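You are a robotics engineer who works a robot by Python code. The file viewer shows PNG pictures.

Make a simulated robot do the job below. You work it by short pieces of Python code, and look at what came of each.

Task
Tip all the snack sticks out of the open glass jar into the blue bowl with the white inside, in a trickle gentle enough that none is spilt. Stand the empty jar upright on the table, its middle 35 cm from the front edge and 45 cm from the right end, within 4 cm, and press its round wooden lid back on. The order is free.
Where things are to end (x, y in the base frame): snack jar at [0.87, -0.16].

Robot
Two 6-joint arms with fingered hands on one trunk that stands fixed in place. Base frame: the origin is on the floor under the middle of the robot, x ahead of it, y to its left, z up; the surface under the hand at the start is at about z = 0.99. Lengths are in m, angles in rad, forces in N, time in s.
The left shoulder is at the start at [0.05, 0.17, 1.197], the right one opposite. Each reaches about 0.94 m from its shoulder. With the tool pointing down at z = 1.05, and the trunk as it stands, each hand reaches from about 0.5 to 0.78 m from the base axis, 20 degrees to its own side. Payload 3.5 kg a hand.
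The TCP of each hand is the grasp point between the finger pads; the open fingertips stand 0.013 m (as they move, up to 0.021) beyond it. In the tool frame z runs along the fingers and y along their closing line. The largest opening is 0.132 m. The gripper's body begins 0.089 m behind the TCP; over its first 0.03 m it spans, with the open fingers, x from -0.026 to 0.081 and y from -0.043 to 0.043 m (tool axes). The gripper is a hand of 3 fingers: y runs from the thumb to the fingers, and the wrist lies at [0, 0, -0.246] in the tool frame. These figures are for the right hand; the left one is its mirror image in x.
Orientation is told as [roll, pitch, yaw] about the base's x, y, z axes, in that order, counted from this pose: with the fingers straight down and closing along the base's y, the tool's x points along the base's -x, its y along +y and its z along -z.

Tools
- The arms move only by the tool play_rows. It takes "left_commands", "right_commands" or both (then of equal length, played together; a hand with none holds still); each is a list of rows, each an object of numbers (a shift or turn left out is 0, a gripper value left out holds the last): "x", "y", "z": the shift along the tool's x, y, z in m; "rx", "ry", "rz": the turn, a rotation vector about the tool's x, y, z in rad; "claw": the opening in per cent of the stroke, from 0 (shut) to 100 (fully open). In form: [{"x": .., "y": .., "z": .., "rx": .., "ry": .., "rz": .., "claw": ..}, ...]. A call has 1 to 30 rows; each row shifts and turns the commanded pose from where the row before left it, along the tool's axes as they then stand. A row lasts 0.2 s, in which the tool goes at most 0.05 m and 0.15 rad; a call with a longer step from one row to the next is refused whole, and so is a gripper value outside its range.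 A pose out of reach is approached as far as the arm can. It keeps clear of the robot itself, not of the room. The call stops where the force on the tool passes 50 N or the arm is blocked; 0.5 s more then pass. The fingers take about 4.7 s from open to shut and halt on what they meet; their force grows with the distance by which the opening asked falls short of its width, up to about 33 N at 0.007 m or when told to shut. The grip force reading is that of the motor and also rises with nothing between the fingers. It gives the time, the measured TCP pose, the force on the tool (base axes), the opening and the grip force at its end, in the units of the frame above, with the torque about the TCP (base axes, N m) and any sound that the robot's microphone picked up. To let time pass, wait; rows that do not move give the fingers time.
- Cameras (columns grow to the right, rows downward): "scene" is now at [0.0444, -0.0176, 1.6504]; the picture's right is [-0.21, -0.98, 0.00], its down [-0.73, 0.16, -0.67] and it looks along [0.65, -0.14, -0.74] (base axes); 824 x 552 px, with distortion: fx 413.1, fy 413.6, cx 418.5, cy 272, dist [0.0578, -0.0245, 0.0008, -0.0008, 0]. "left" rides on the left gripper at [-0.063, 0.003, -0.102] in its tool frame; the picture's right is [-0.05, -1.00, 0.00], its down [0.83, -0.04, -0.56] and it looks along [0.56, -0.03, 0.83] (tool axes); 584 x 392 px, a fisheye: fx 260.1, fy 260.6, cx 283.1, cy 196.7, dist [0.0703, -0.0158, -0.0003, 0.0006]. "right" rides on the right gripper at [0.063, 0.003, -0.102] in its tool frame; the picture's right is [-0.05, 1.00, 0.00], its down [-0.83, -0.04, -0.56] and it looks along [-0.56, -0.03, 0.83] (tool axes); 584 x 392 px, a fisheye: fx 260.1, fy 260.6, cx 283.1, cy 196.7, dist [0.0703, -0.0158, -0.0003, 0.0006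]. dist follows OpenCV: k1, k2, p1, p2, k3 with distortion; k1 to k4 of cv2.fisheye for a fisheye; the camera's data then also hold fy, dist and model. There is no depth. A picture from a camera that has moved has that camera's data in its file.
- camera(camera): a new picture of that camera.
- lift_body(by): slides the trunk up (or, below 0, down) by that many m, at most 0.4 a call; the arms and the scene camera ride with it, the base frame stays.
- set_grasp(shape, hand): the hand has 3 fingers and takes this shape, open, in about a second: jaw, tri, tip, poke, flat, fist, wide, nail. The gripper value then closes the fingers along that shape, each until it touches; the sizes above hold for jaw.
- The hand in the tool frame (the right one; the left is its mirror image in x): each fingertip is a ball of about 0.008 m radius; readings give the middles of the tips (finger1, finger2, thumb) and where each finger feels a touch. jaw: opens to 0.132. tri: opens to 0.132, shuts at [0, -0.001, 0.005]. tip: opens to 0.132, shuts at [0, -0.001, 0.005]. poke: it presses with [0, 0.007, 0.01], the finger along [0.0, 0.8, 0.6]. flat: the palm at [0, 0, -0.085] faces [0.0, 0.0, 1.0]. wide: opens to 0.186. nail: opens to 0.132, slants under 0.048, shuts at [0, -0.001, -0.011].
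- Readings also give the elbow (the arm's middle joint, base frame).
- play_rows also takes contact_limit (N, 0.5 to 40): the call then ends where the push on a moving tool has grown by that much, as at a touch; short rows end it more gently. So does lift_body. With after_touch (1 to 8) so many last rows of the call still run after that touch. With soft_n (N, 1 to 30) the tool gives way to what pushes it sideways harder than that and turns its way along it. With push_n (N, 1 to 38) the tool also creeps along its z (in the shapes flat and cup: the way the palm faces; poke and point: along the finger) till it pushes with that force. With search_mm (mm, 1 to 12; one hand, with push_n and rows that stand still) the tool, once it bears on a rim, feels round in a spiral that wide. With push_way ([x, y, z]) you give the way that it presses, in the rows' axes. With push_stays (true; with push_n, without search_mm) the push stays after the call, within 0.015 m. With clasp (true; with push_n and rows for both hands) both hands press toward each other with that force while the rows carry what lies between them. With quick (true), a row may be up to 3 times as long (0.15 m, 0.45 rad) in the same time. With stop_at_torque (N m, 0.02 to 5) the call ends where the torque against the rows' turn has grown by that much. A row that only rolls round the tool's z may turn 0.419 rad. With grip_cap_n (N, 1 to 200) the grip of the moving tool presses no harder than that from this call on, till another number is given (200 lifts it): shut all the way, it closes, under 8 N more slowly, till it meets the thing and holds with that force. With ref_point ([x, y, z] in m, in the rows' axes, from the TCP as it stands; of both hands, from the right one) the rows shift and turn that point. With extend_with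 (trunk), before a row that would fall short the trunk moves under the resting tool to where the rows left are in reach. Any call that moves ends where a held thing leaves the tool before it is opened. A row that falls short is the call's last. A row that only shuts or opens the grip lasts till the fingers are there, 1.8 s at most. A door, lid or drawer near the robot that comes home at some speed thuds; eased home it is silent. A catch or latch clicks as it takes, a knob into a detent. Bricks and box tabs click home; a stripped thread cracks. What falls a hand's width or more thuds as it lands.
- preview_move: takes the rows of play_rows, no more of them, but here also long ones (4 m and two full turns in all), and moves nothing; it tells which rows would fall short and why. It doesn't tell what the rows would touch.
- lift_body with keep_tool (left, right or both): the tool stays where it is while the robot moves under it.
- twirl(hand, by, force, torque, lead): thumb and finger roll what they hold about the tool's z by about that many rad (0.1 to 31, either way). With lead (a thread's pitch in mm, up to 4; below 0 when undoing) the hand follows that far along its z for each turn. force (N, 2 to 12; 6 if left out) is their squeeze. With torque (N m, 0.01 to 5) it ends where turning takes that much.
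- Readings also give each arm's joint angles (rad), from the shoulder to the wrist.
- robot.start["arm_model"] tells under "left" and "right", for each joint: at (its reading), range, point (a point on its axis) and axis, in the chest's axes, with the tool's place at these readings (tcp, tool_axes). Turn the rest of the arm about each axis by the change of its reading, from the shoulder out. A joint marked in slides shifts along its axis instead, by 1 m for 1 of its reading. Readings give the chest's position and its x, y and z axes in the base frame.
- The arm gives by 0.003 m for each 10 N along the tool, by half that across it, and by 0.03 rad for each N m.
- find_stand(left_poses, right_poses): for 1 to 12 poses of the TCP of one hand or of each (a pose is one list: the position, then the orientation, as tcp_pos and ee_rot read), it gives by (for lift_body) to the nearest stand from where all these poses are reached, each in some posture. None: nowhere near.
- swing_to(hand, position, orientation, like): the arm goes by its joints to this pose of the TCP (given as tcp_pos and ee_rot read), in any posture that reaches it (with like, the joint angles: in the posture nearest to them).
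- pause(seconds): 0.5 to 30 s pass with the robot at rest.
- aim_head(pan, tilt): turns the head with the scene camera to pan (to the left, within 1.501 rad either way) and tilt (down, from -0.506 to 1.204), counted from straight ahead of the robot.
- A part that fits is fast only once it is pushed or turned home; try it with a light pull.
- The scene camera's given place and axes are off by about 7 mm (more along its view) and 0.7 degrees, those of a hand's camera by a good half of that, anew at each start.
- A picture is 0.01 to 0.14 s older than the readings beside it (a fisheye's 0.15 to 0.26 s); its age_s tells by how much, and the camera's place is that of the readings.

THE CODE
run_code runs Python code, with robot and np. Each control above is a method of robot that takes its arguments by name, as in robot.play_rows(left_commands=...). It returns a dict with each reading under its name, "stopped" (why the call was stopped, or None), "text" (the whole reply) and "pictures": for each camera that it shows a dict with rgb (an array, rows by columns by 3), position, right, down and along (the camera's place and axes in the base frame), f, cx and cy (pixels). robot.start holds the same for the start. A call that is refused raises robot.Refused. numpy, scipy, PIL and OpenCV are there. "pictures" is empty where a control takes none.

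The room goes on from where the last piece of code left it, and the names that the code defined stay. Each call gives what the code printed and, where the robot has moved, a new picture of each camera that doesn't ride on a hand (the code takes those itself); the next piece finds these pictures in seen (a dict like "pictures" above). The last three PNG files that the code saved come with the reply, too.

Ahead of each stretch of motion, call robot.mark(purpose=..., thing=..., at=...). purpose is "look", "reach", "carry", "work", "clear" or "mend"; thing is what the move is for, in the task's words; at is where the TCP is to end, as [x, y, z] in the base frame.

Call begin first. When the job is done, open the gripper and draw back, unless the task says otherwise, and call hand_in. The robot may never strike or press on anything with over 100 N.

Request:
begin()

```text
The code runs in /workdir/runs/start0.
time_s: 0.0
left_tcp_pos: [0.6838, 0.1701, 1.085]
left_ee_rot: [0.001, 0.0, 0.001]
left_wrist_force: [-0.3, 0.0, 0.4]
left_ft_torque: [0.02, -0.01, 0.01]
left_width: 0.1319
left_gripper_force: 0.1
left_shape: jaw
left_fingertips: [[-0.0121, 0.0746, 0.0049], [0.0121, 0.0742, 0.0052], [0.0005, -0.075, 0.0045]]
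left_joint angles: [0.0, 1.784, 0.0, 0.227, 0.0, -1.784, 1.571]
left_elbow: [0.5841, 0.1718, 1.3134]
right_tcp_pos: [0.6842, -0.1691, 1.078]
right_ee_rot: [0.0, 0.0, 0.0]
right_wrist_force: [-0.4, 0.5, -0.2]
right_ft_torque: [0.03, 0.0, -0.01]
right_width: 0.1319
right_gripper_force: 0.1
right_shape: jaw
right_fingertips: [[0.0117, 0.0735, 0.0053], [-0.0123, 0.0732, 0.0048], [-0.0005, -0.0753, 0.0039]]
right_joint angles: [0.0, 1.773, 0.0, 0.225, 0.0, -1.773, -1.571]
right_elbow: [0.5829, -0.1692, 1.306]
trunk travel left (down, up): [-0.682, 0.028]
chest position: [0.0015, -0.0, 1.1958]
chest axes: [[1.0, 0.0, -0.0012], [0.0, 1.0, 0.0], [0.0012, 0.0, 1.0]]
head pan, tilt: [-0.211, 0.838]
at 0 s; pictures: scene
```

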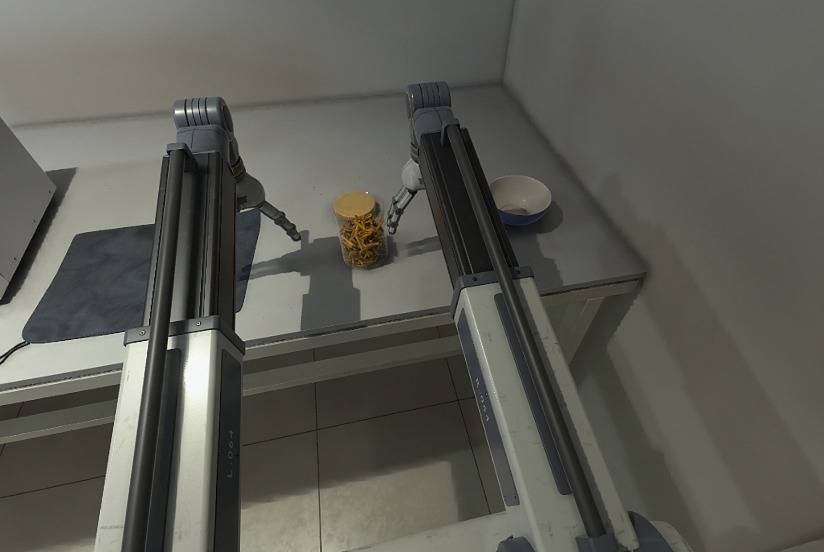

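```python
import json, cv2
from PIL import Image
print({k:(v if k not in ('pictures','text') else None) for k,v in robot.start.items()})
pics={}
for c in ['scene','left','right']:
    r=robot.camera(camera=c)
    p=r['pictures'][c]; pics[c]=p
    print(c,{k:v for k,v in p.items() if k!='rgb'})
    im=Image.fromarray(p['rgb']); im=im.resize((im.width*2,im.height*2),Image.LANCZOS); im.save(f'{c}0.png')
```

```text
{'stopped': None, 'text': None, 'time_s': 0.0, 'left_tcp_pos': [0.6838, 0.1701, 1.085], 'left_ee_rot': [0.001, 0.0, 0.001], 'left_wrist_force': [-0.3, 0.0, 0.4], 'left_ft_torque': [0.02, -0.01, 0.01], 'left_width': 0.1319, 'left_gripper_force': 0.1, 'left_shape': 'jaw', 'left_fingertips': [[-0.0121, 0.0746, 0.0049], [0.0121, 0.0742, 0.0052], [0.0005, -0.075, 0.0045]], 'left_joint angles': [0.0, 1.784, 0.0, 0.227, 0.0, -1.784, 1.571], 'left_elbow': [0.5841, 0.1718, 1.3134], 'right_tcp_pos': [0.6842, -0.1691, 1.078], 'right_ee_rot': [0.0, 0.0, 0.0], 'right_wrist_force': [-0.4, 0.5, -0.2], 'right_ft_torque': [0.03, 0.0, -0.01], 'right_width': 0.1319, 'right_gripper_force': 0.1, 'right_shape': 'jaw', 'right_fingertips': [[0.0117, 0.0735, 0.0053], [-0.0123, 0.0732, 0.0048], [-0.0005, -0.0753, 0.0039]], 'right_joint angles': [0.0, 1.773, 0.0, 0.225, 0.0, -1.773, -1.571], 'right_elbow': [0.5829, -0.1692, 1.306], 'trunk travel left (down, up)': [-0.682, 0.028], 'chest position': [0.0015, -0.0, 1.1958], 'chest axes': [[1.0, 0.0, -0.0012], [0.0, 1.0, 0.0], [0.0012, 0.0, 1.0]], 'head pan, tilt': [-0.211, 0.838], 'pictures': None, 'arm_model': {'left': {'at': [0.0, 1.78338, 0.0, 0.22654, 0.0, -1.78303, 1.5708], 'range': [[-1.8675, 1.8675], [0.66323, 2.40855], [0.0, 0.0], [0.0, 0.27925], [-2.86234, 2.86234], [-2.00713, 2.00713], [-3.00197, 3.00197]], 'point': [[0.0487, 0.17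, -0.1292], [0.0485, 0.17, 0.0008], [0.3417, 0.17, 0.0645], [0.5827, 0.17, 0.1168], [0.5827, 0.17, 0.1168], [0.6804, 0.17, 0.138], [0.6805, 0.17, 0.073]], 'axis': [[-0.0012, 0.0, 1.0], [0.0001, -1.0, 0.0], [0.0, 0.0, 0.0], [0.9772, 0.0001, 0.2122], [-0.9772, -0.0001, -0.2122], [0.0001, -1.0, 0.0], [-0.0016, 0.0, 1.0]], 'slides': [False, False, False, True, False, False, False], 'tcp': [0.6808, 0.17, -0.1083], 'tool_axes': [[-1.0, -0.0001, -0.0016], [-0.0001, 1.0, 0.0], [0.0016, 0.0, -1.0]]}, 'right': {'at': [0.0, 1.77291, 0.0, 0.2248, 0.0, -1.77273, -1.5708], 'range': [[-1.8675, 1.8675], [0.66323, 2.40855], [0.0, 0.0], [0.0, 0.27925], [-2.86234, 2.86234], [-2.00713, 2.00713], [-3.00197, 3.00197]], 'point': [[0.0487, -0.17, -0.1292], [0.0485, -0.17, 0.0008], [0.3424, -0.17, 0.0614], [0.5821, -0.17, 0.1108], [0.5821, -0.17, 0.1108], [0.6801, -0.17, 0.131], [0.6801, -0.17, 0.066]], 'axis': [[0.0012, 0.0, -1.0], [0.0, -1.0, 0.0], [0.0, 0.0, 0.0], [0.9794, 0.0, 0.202], [0.9794, 0.0, 0.202], [0.0, -1.0, 0.0001], [0.0014, -0.0001, -1.0]], 'slides': [False, False, False, True, False, False, False], 'tcp': [0.6804, -0.17, -0.1153], 'tool_axes': [[-1.0, 0.0001, -0.0014], [0.0001, 1.0, -0.0001], [0.0014, -0.0001, -1.0]]}}}
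scene {'position': array([ 0.0444, -0.0176,  1.6504]), 'right': array([-2.088e-01, -9.780e-01,  3.000e-04]), 'down': array([-0.7276,  0.1552, -0.6683]), 'along': array([ 0.6535, -0.1397, -0.7439]), 'f': 413.1, 'cx': 418.5, 'cy': 272.0, 'fy': 413.6, 'dist': array([ 0.0578, -0.0245,  0.0008, -0.0008,  0.    ]), 'model': 'radial', 'age_s': 0.043}
left {'position': array([0.7455, 0.1731, 1.1869]), 'right': array([ 5.260e-02, -9.986e-01,  4.000e-04]), 'down': array([-0.8302, -0.0436,  0.5558]), 'along': array([-0.555 , -0.0295, -0.8314]), 'f': 260.1, 'cx': 283.1, 'cy': 196.7, 'fy': 260.6, 'dist': array([ 0.0703, -0.0158, -0.0003,  0.0006]), 'model': 'fisheye', 'age_s': 0.187}
right {'position': array([ 0.6207, -0.168 ,  1.1813]), 'right': array([ 5.160e-02,  9.986e-01, -3.000e-04]), 'down': array([ 0.8309, -0.0428,  0.5547]), 'along': array([ 0.554 , -0.0289, -0.832 ]), 'f': 260.1, 'cx': 283.1, 'cy': 196.7, 'fy': 260.6, 'dist': array([ 0.0703, -0.0158, -0.0003,  0.0006]), 'model': 'fisheye', 'age_s': 0.172}
at 0 s; pictures: scene0.png, left0.png, right0.png
```

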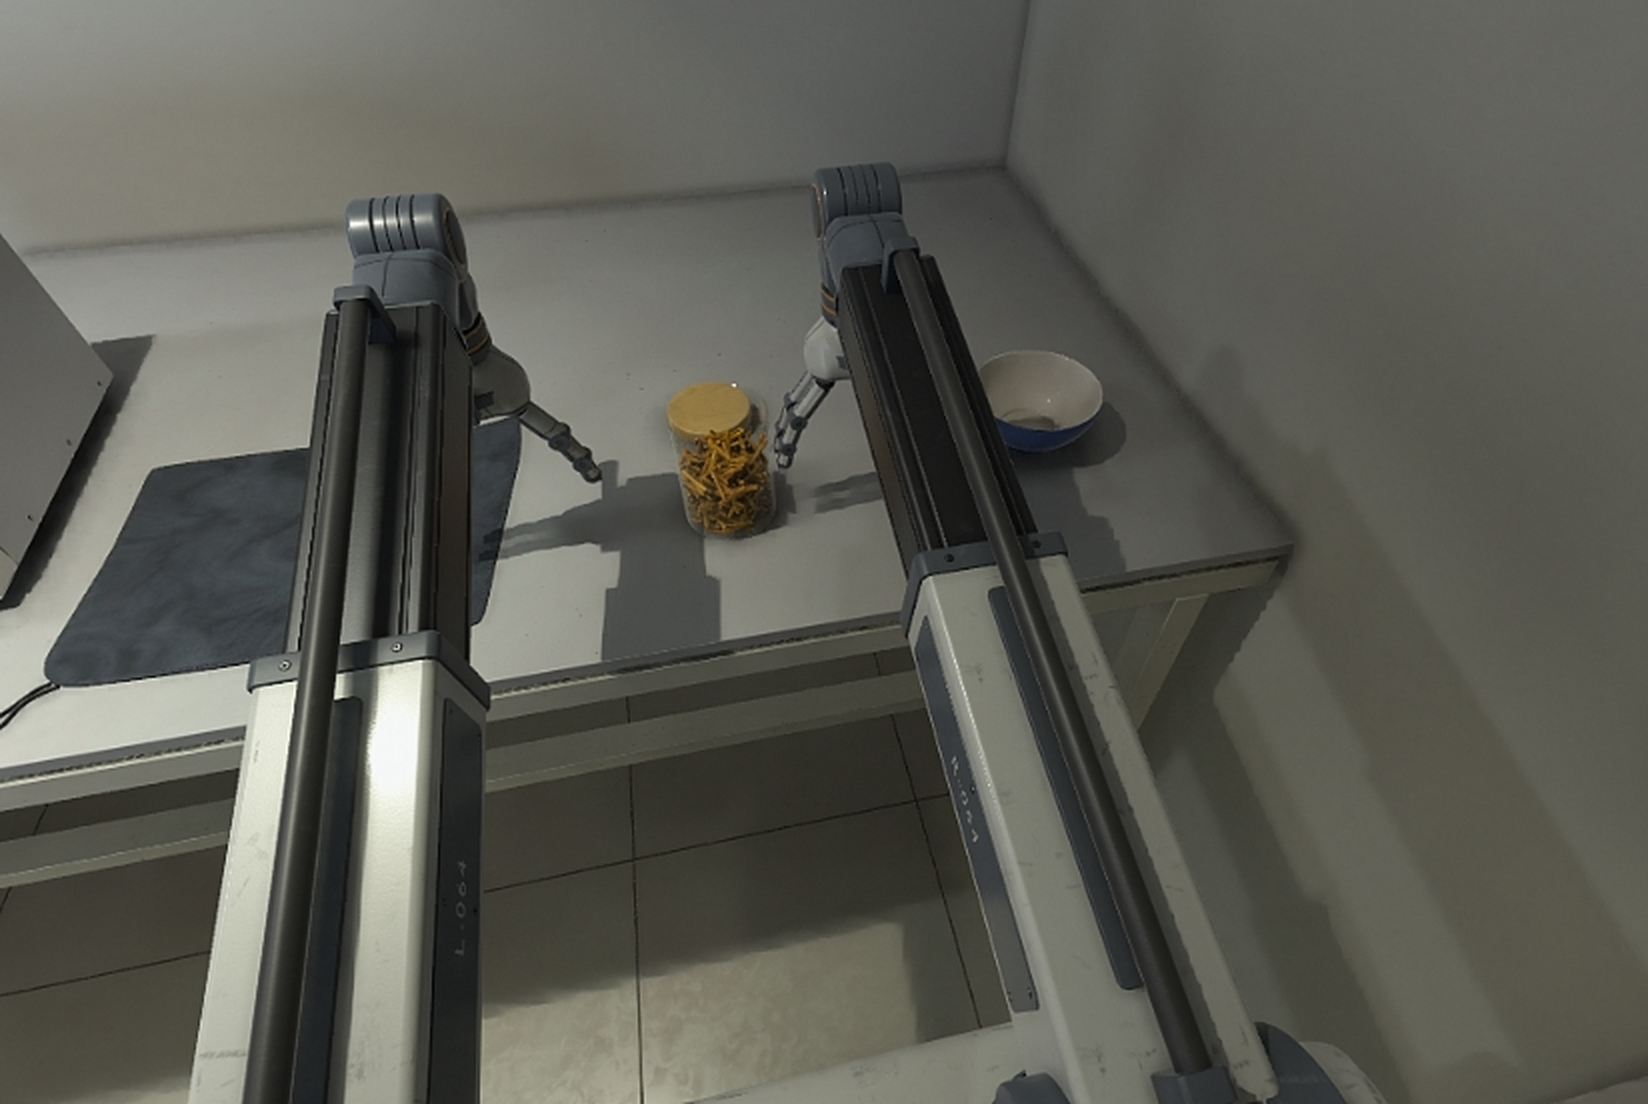

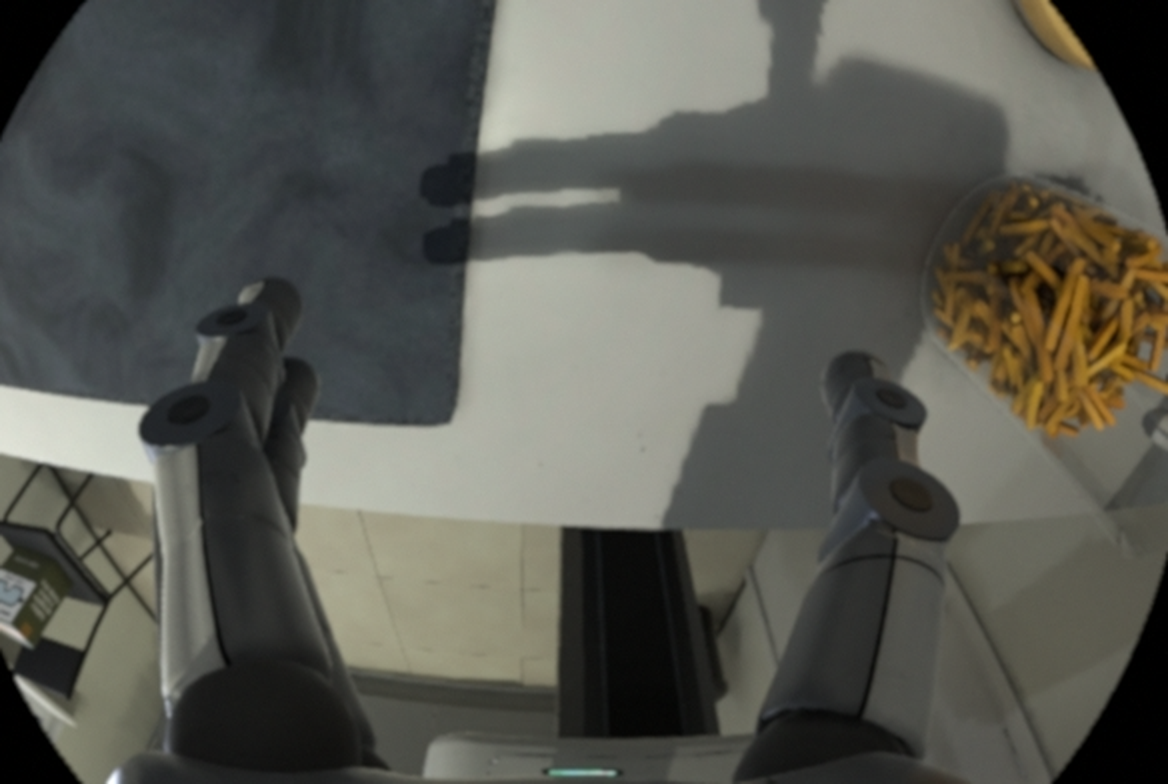

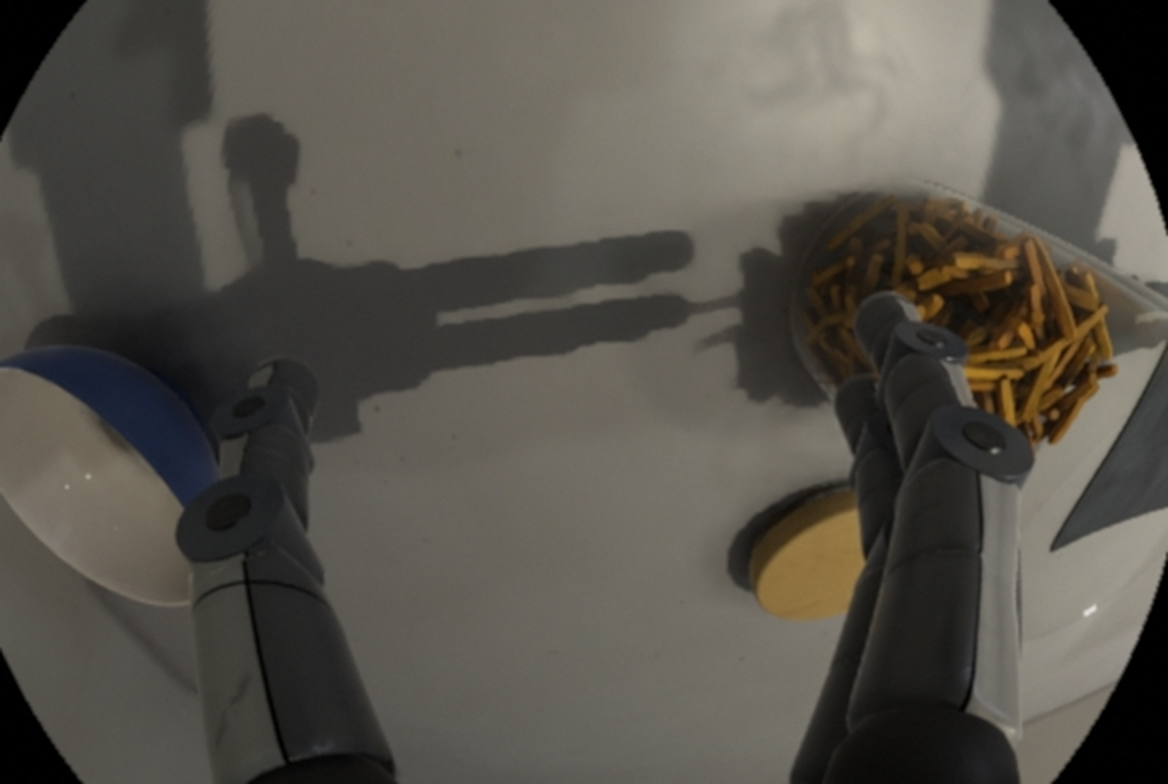

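```python
from scipy.spatial.transform import Rotation as Rot
def ray(p,u,v):
    K=np.array([[p['f'],0,p['cx']],[0,p['fy'],p['cy']],[0,0,1.]])
    pt=np.array([[[u,v]]],dtype=np.float64)
    if p['model']=='fisheye':
        x=(u-p['cx'])/p['f']; y=(v-p['cy'])/p['fy']; td=np.hypot(x,y); k=p['dist']; t=td
        for _ in range(20):
            f=t*(1+k[0]*t**2+k[1]*t**4+k[2]*t**6+k[3]*t**8)-td
            df=1+3*k[0]*t**2+5*k[1]*t**4+7*k[2]*t**6+9*k[3]*t**8
            t-=f/df
        s=np.sin(t)/max(td,1e-9)
        d=x*s*p['right']+y*s*p['down']+np.cos(t)*p['along']
    else:
        x,y=cv2.undistortPoints(pt,K,np.array(p['dist']))[0,0]
        d=x*p['right']+y*p['down']+p['along']
    return d/np.linalg.norm(d)
def proj(p,P):
    P=np.atleast_2d(P)-p['position']
    X=P@p['right'];Y=P@p['down'];Z=P@p['along'];k=p['dist']
    if p['model']=='fisheye':
        r=np.hypot(X,Y);t=np.arctan2(r,Z);td=t*(1+k[0]*t**2+k[1]*t**4+k[2]*t**6+k[3]*t**8)
        x=X/r*td;y=Y/r*td
    else:
        a=X/Z;b=Y/Z;r2=a*a+b*b;g=1+k[0]*r2+k[1]*r2**2+k[4]*r2**3
        x=a*g+2*k[2]*a*b+k[3]*(r2+2*a*a);y=b*g+k[2]*(r2+2*b*b)+2*k[3]*a*b
    return np.c_[x*p['f']+p['cx'],y*p['fy']+p['cy']]
def onz(p,u,v,z):
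    d=ray(p,u,v);return p['position']+d*(z-p['position'][2])/d[2]
def tri(obs):
    A=np.zeros((3,3));b=np.zeros(3)
    for p,u,v in obs:
        d=ray(p,u,v);M=np.eye(3)-np.outer(d,d);A+=M;b+=M@p['position']
    X=np.linalg.solve(A,b)
    return X,[np.linalg.norm(np.cross(X-p['position'],ray(p,u,v))) for p,u,v in obs]
from PIL import ImageDraw
def crop(p,box,s,name,curves=(),gain=1.0,grid=20):
    a=np.clip(p['rgb'].astype(float)*gain,0,255).astype(np.uint8)
    im=Image.fromarray(a).crop(box); im=im.resize((int(im.width*s),int(im.height*s)),Image.BICUBIC)
    d=ImageDraw.Draw(im)
    if grid:
        for u in range((box[0]//grid+1)*grid,box[2],grid):
            x=(u-box[0]+.5)*s; d.line([(x,0),(x,8)],fill='yellow'); d.text((x+2,8),str(u),fill='yellow')
        for v in range((box[1]//grid+1)*grid,box[3],grid):
            y=(v-box[1]+.5)*s; d.line([(0,y),(8,y)],fill='yellow'); d.text((10,y-5),str(v),fill='yellow')
    for C,col in curves:
        uv=proj(p,C)
        for u,v in uv:
            x=(u-box[0]+.5)*s;y=(v-box[1]+.5)*s
            d.ellipse([x-1,y-1,x+1,y+1],fill=col)
    im.save(name)
def circ(c,r,n=60,ax=(0,0,1)):
    ax=np.array(ax,float);ax/=np.linalg.norm(ax)
    e=np.cross(ax,[0,1,0.01]);e/=np.linalg.norm(e);f=np.cross(ax,e)
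    t=np.linspace(0,2*np.pi,n,endpoint=False)
    return np.array(c)+r*(np.outer(np.cos(t),e)+np.outer(np.sin(t),f))
crop(pics['scene'],(310,170,420,285),9,'a.png',gain=1.4,grid=10)
crop(pics['scene'],(470,160,580,250),9,'b.png',gain=1.6,grid=10)
crop(pics['right'],(340,60,584,392),3.5,'c.png',gain=1.7)
s=pics['scene']
for z in [0.99]:
  for uv in [(647,273),(541,289),(450,308),(247,342),(120,370),(0,384),(502,83),(250,104)]:
    print(uv,onz(s,*uv,z))
```

```text
(647, 273) [ 0.52120124 -0.61404232  0.99      ]
(541, 289) [ 0.52582257 -0.37912869  0.99      ]
(450, 308) [ 0.51731889 -0.18289124  0.99      ]
(247, 342) [0.52095548 0.20432066 0.99      ]
(120, 370) [0.50962735 0.41219866 0.99      ]
(0, 384) [0.52466265 0.59850323 0.99      ]
(502, 83) [ 1.45023986 -0.62361079  0.99      ]
(250, 104) [1.46907843 0.24644958 0.99      ]
at 0 s; pictures: a.png, b.png, c.png
```

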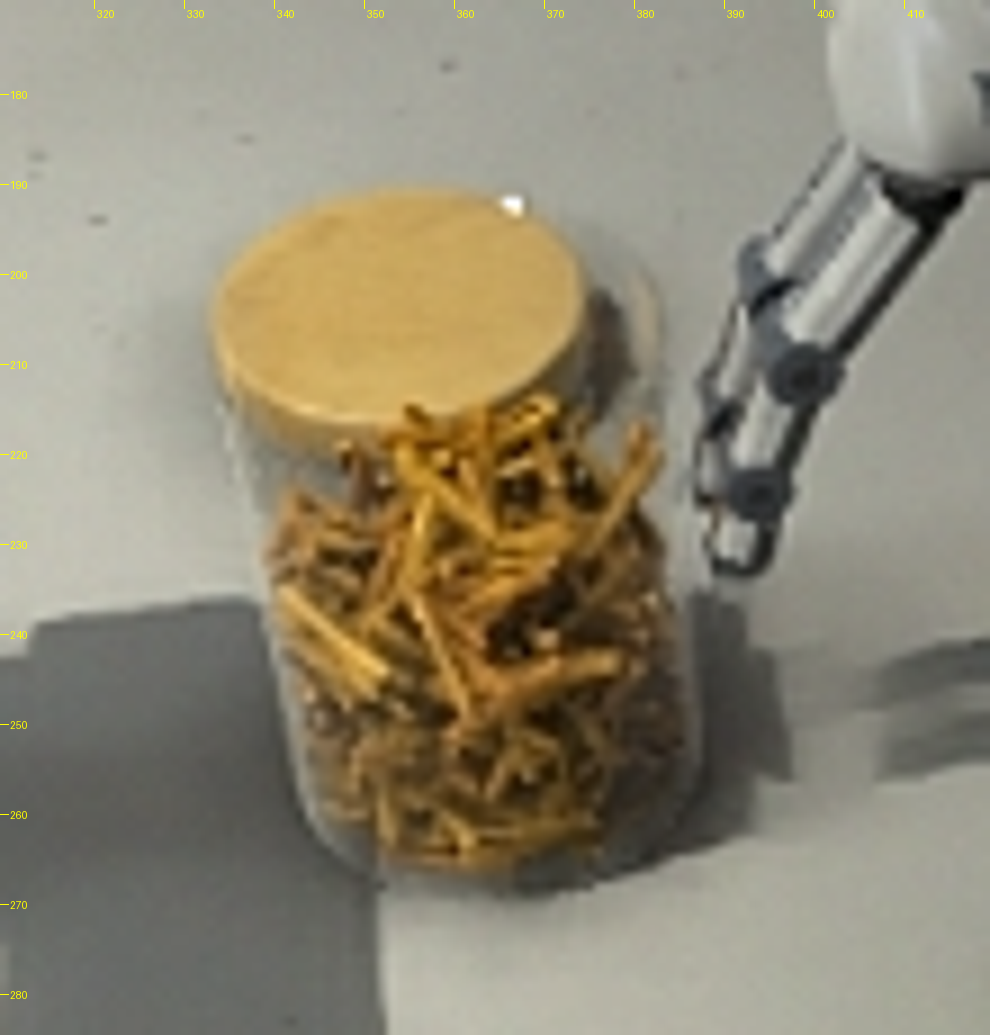

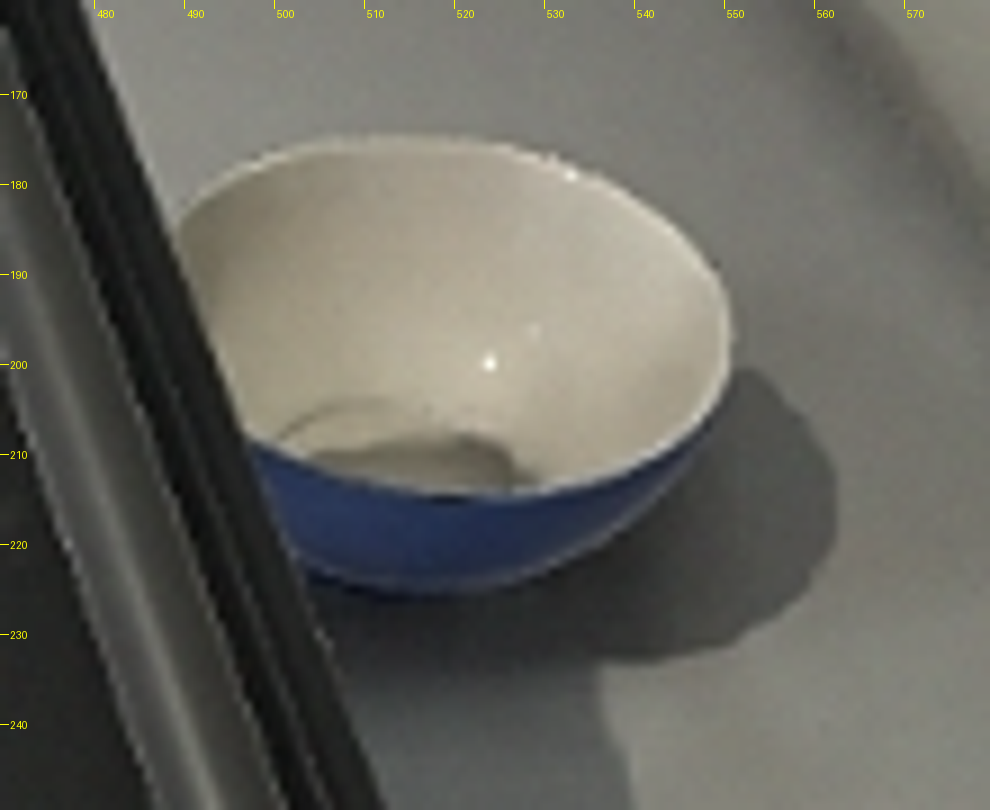

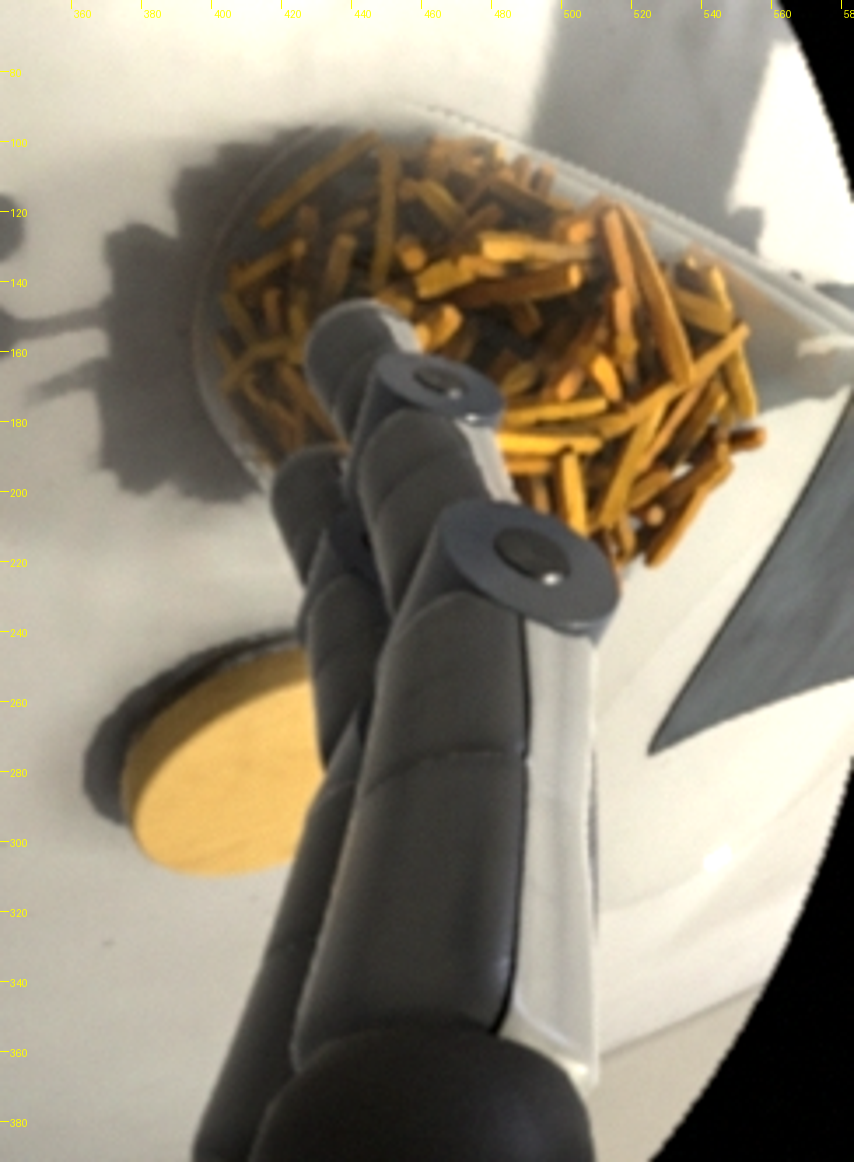

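```python
def snap(c,n=6):
    ps=[robot.camera(camera=c)['pictures'][c] for _ in range(n)]
    p=dict(ps[-1]); p['rgb']=np.mean([q['rgb'].astype(float) for q in ps],0)
    p['sd']=np.std([q['rgb'].astype(float) for q in ps],0).mean()
    return p
S0=snap('scene');L0=snap('left');R0=snap('right')
print(S0['sd'],L0['sd'],R0['sd'])
from scipy.optimize import least_squares
def cp(box,s,pts): return [(box[0]+x/s-.5,box[1]+y/s-.5) for x,y in pts]
def fitcirc(obs,x0,fixz=None):
    def res(q):
        z=q[2] if fixz is None else fixz
        C=circ((q[0],q[1],z),q[3],1440);out=[]
        for p,pts in obs:
            uv=proj(p,C)
            for pt in pts:
                dd=np.linalg.norm(uv-pt,axis=1);i=dd.argmin()
                t=uv[(i+1)%len(uv)]-uv[i-1];t/=np.linalg.norm(t)
                e=np.array(pt)-uv[i]; out.append(t[0]*e[1]-t[1]*e[0])
        return np.array(out)
    r=least_squares(res,x0,diff_step=1e-3,x_scale=0.01)
    return r.x.round(4),np.round(r.fun,1)
bowl_s=cp((470,160),9,[(180,212),(240,165),(320,141),(420,135),(520,151),(620,192),(700,255),(731,330),(705,415),(620,473),(500,495),(380,484),(260,443)])
bowl_r=[(x/2-.25,y/2-.25) for x,y in [(5,365),(60,385),(120,435),(180,502),(5,445),(50,520),(110,586),(170,605)]]
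print('bowl',fitcirc([(S0,bowl_s),(R0,bowl_r)],[.72,-.38,1.06,.07]))
lid_s=cp((310,170),9,[(213,320),(240,255),(310,205),(410,188),(540,222),(584,290),(550,365),(470,410),(330,419),(245,385)])
lid_r=cp((340,60),3.5,[(300,688),(240,710),(180,752),(140,800),(135,835),(170,868),(230,875),(285,862)])
print('lid',fitcirc([(S0,lid_s),(R0,lid_r)],[.84,-.04,1.01,.05]))
jb_s=cp((310,170),9,[(300,810),(330,855),(400,888),(480,898),(570,890),(650,852),(695,790)])
jb_r=cp((340,60),3.5,[(320,130),(260,180),(215,250),(195,330),(205,400),(235,455)])
jb_l=[(x/2-.25,y/2-.25) for x,y in [(1000,175),(960,203),(932,245),(922,290),(932,335)]]
print('jar bottom',fitcirc([(S0,jb_s),(R0,jb_r),(L0,jb_l)],[.7,-.04,.99,.05]))
def enh(p,box,s,name,sig=6,k=5,curves=()):
    a=p['rgb'].astype(np.float32); b=cv2.GaussianBlur(a,(0,0),sig)
    q=dict(p);q['rgb']=128+k*(cv2.GaussianBlur(a,(0,0),0.6)-b); crop(q,box,s,name,curves,grid=10)
enh(S0,(310,170,420,285),9,'a.png',3,8)
crop(L0,(420,0,584,330),4,'b.png',gain=1.5)
enh(R0,(380,60,584,392),4,'c.png',5,8)
```

```text
0.6635935440730002 4.9584444724419745 3.4382117530479817
bowl (array([ 0.7579, -0.4076,  1.0536,  0.0741]), array([ 0.5,  1. ,  0.9,  0.9,  0.7,  0.5,  0.4, -0.3, -0.6, -0.5, -0.5,
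       -0.4,  0.1,  5.4,  0.4, -3. , -3.5, -7.4, -5.6,  2.8,  2.7]))
lid (array([ 0.845 , -0.0306,  1.0255,  0.0488]), array([ 0. , -0.7, -0.5, -0.8, -0.7,  0.1,  0.9,  1.1,  1.1,  1.1, -1.3,
       -0.6, -0.7,  0.3,  0.7,  0.1,  0.2, -0.1]))
jar bottom (array([ 0.6989, -0.0334,  1.0011,  0.0505]), array([-0.8,  0.3,  0.4,  0.7,  1.7,  2.3,  1.8, -1.5, -0.9, -0.4, -0. ,
        0. ,  1.5, -2.1, -0.2,  1.4,  1.1, -0.7]))
at 0 s; pictures: a.png, b.png, c.png
```

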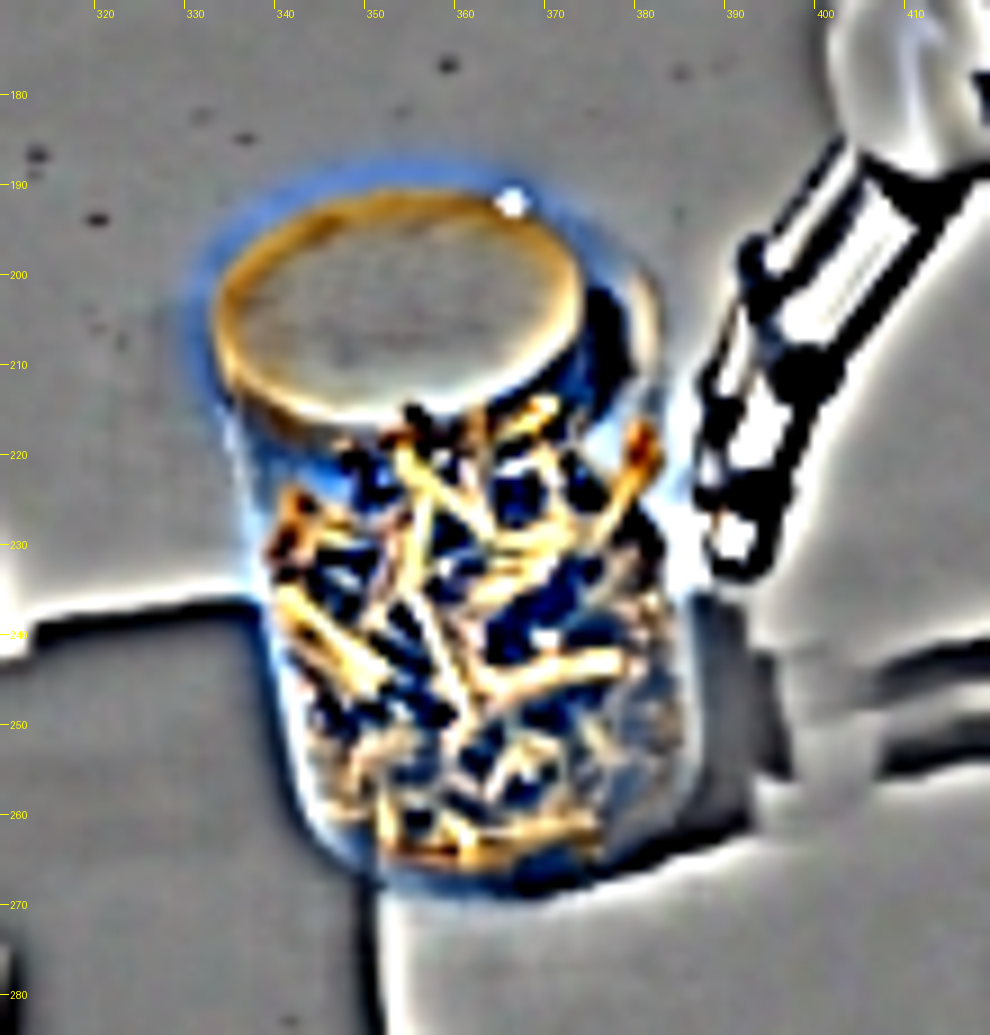

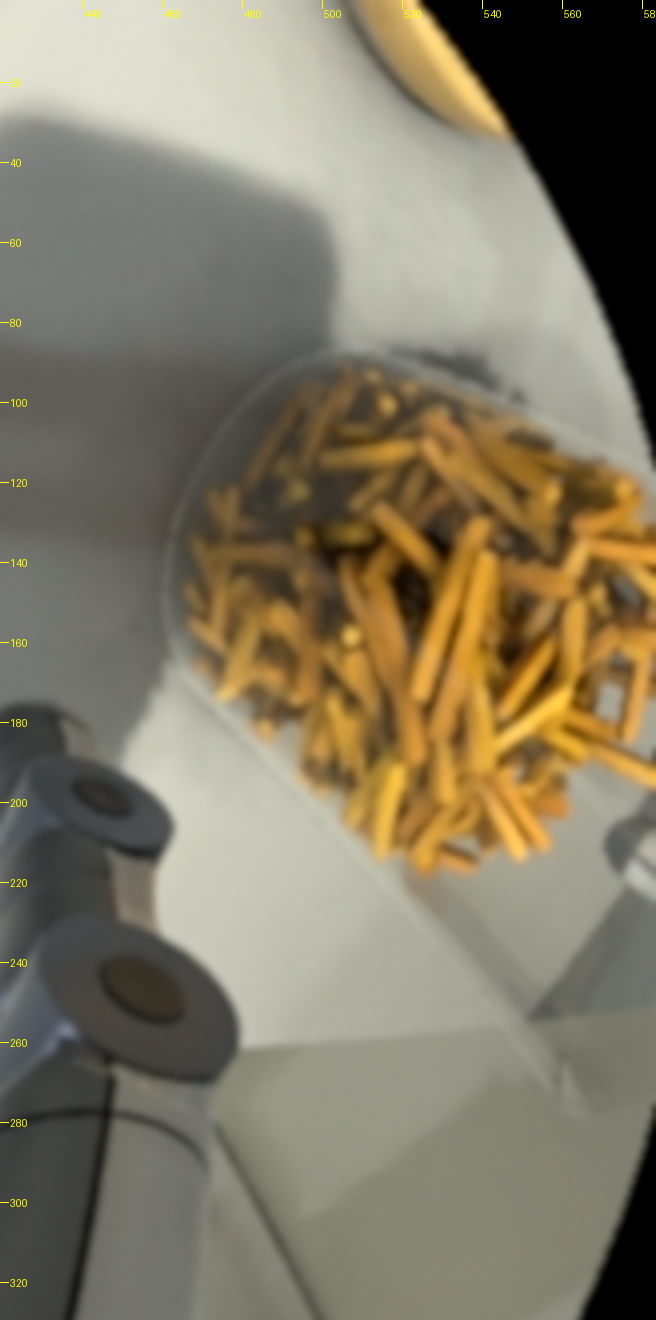

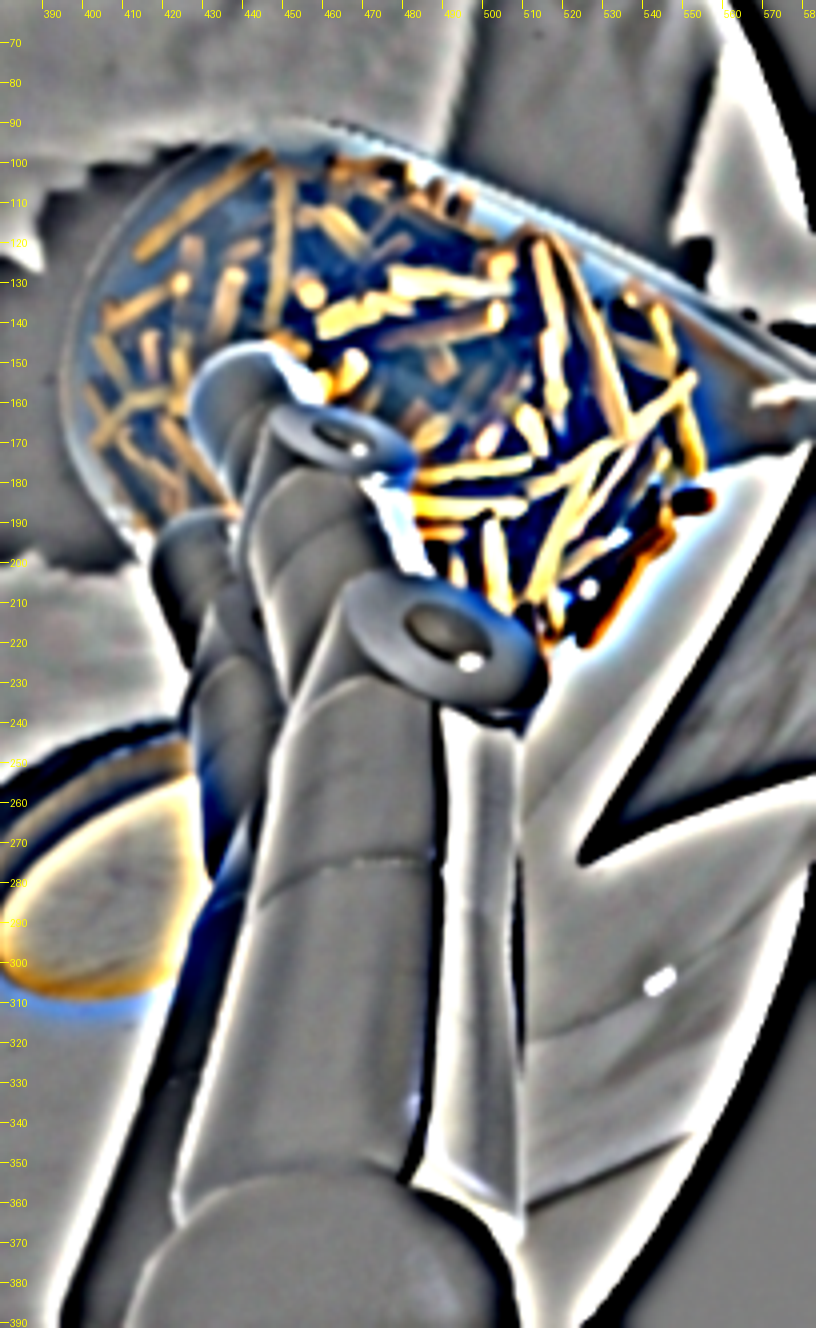

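```python
R_DOWN=np.diag([-1.,1,-1])
def rpy2R(e): return Rot.from_euler('xyz',e).as_matrix()@R_DOWN
def R2rpy(R): return Rot.from_matrix(R@R_DOWN.T).as_euler('xyz')
st=robot.start
def tips(st,h): return np.array(st[h+'_tcp_pos'])+np.array(st[h+'_fingertips'])@rpy2R(st[h+'_ee_rot']).T
print(proj(S0,tips(st,'right')),proj(S0,tips(st,'left')))
print(proj(R0,tips(st,'right')),proj(L0,tips(st,'left')),proj(L0,tips(st,'right')))
cur=[(circ((.70,-.0334,z),.05,120),c) for z,c in [(.995,'red'),(1.10,'cyan'),(1.12,'lime'),(1.14,'magenta')]]+[(tips(st,'right'),'red'),(tips(st,'left'),'red')]
crop(S0,(280,170,420,285),8,'a.png',cur,gain=1.4,grid=10)
crop(L0,(380,0,584,330),4,'b.png',cur,gain=1.5)
crop(R0,(380,60,584,392),4,'c.png',cur,gain=1.5)
```

```text
[[391.7629814  231.62414207]
 [389.97747579 223.80615991]
 [459.87850649 217.37932237]] [[216.3327656  245.1938485 ]
 [215.25655184 253.98841796]
 [295.83176072 238.53508894]]
[[433.60876003 155.88919074]
 [423.28649248 196.57658302]
 [144.92114905 190.9762946 ]] [[131.11932534 153.175935  ]
 [142.5499172  194.33755072]
 [425.34755598 188.66965876]] [[579.27979241 206.62861288]
 [592.13744167 184.14451313]
 [630.59249173 201.73710951]]
at 0 s; pictures: a.png, b.png, c.png
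```

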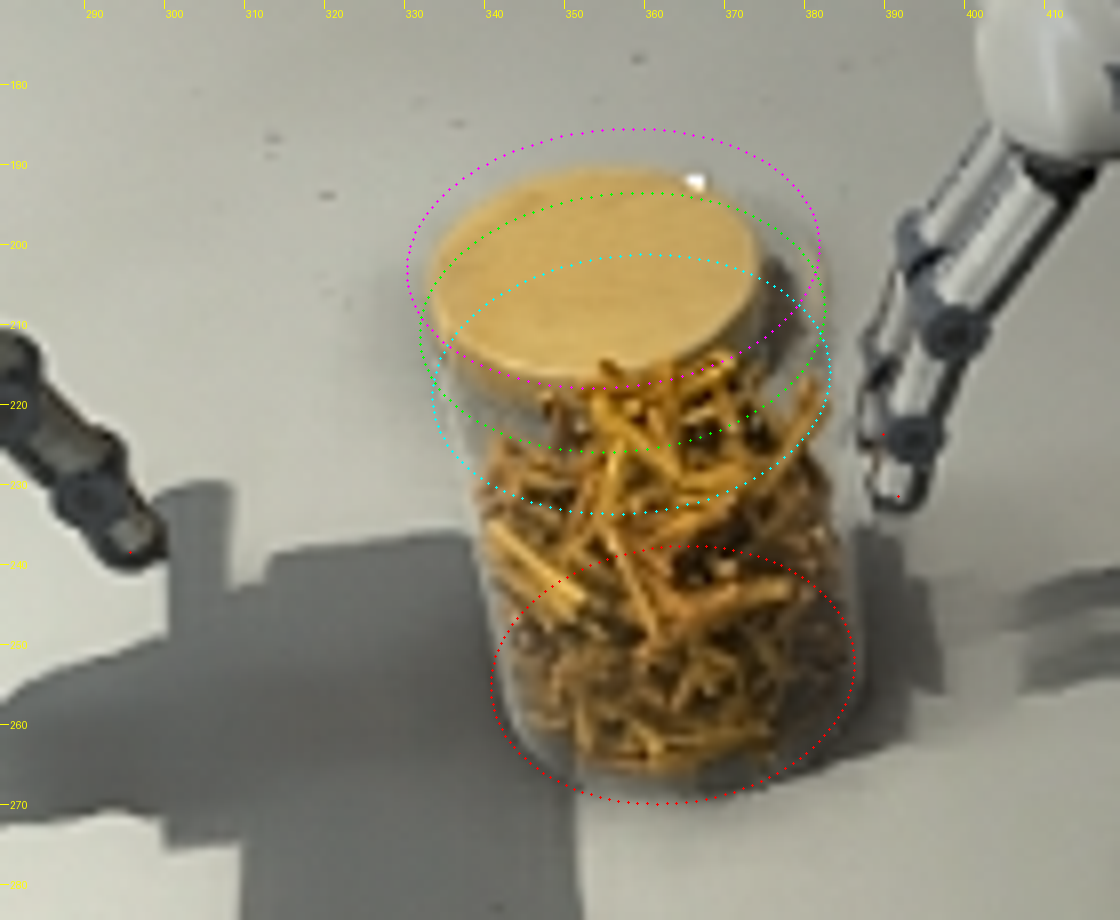

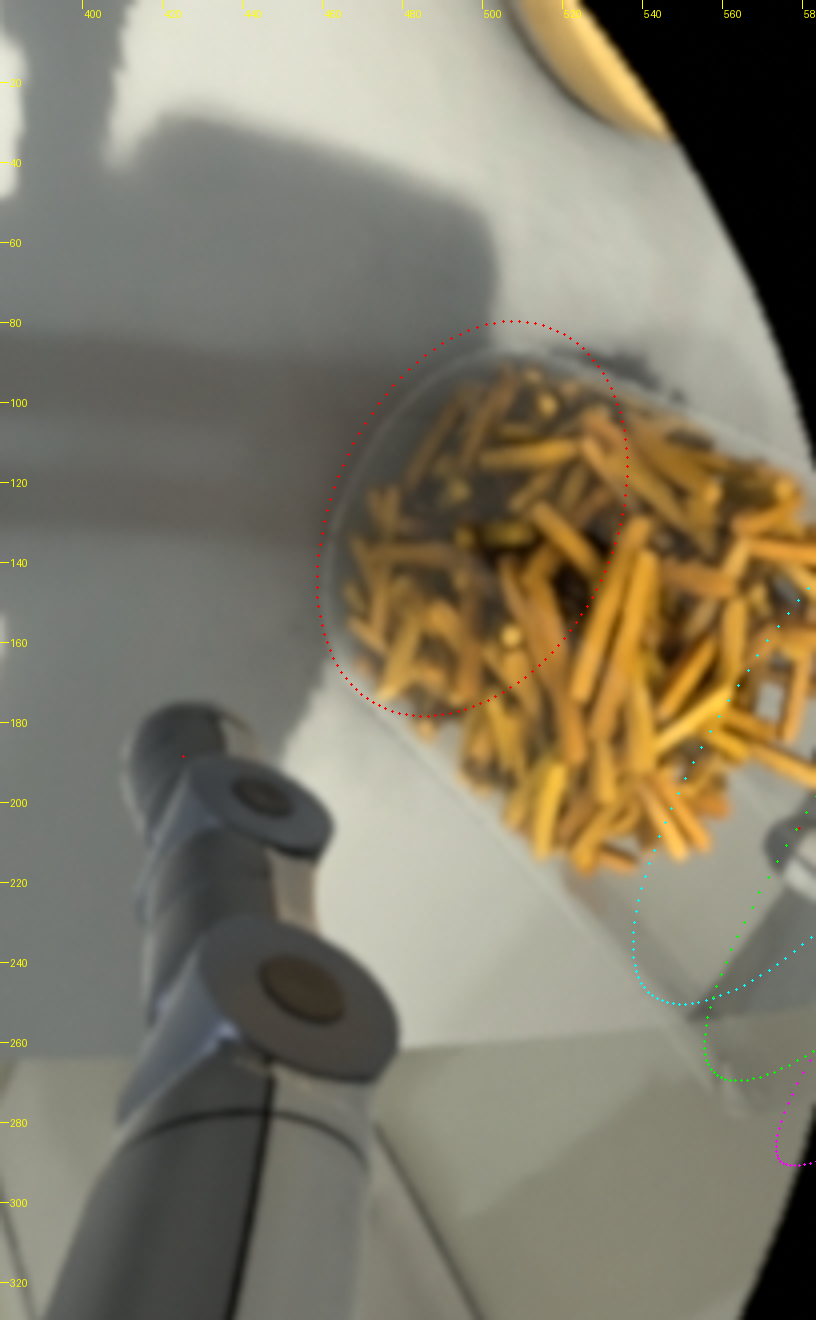

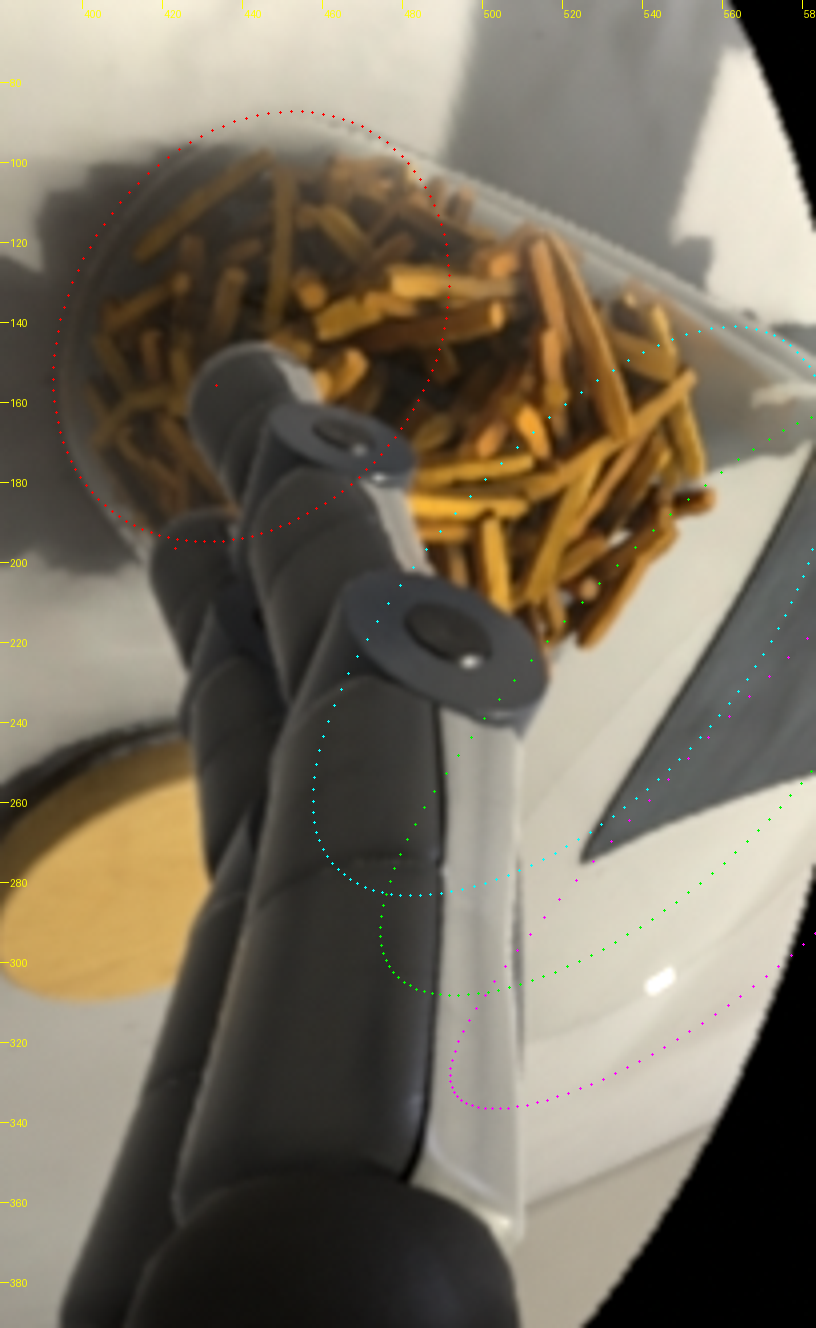

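```python
crop(R0,(0,150,140,330),6,'a.png',[(circ((.7579,-.4076,1.0536),.0741,120),'red')],gain=1.8,grid=10)
enh(S0,(230,120,450,280),6,'b.png',3,10)
enh(R0,(0,0,584,392),2.5,'c.png',4,10)
for z in [1.04,1.05,1.06,1.07,1.08]: print(z,fitcirc([(S0,bowl_s)],[.72,-.38,1.06,.07],fixz=z))
```

```text
1.04 (array([ 0.7766, -0.4163,  1.1931,  0.0765]), array([-0.4,  0.1,  0.1,  0.2,  0.1, -0. ,  0.1, -0.2, -0.1,  0.1,  0. ,
       -0. ,  0.2]))
1.05 (array([ 0.7646, -0.4098,  1.06  ,  0.0753]), array([-0.4,  0.1,  0.1,  0.2,  0.1, -0. ,  0.1, -0.2, -0.1,  0.1,  0. ,
       -0. ,  0.2]))
1.06 (array([ 0.7526, -0.4032,  1.0504,  0.074 ]), array([-0.4,  0.1,  0.1,  0.2,  0.1, -0. ,  0.1, -0.2, -0.1,  0.1,  0. ,
       -0. ,  0.2]))
1.07 (array([ 0.7406, -0.3967,  1.0186,  0.0728]), array([-0.4,  0.1,  0.1,  0.2,  0.1, -0. ,  0.1, -0.2, -0.1,  0.1,  0. ,
       -0. ,  0.2]))
1.08 (array([ 0.7286, -0.3902,  1.06  ,  0.0715]), array([-0.4,  0.1,  0.1,  0.2,  0.1, -0. ,  0.1, -0.2, -0.1,  0.1,  0. ,
       -0. ,  0.2]))
at 0 s; pictures: a.png, b.png, c.png
```

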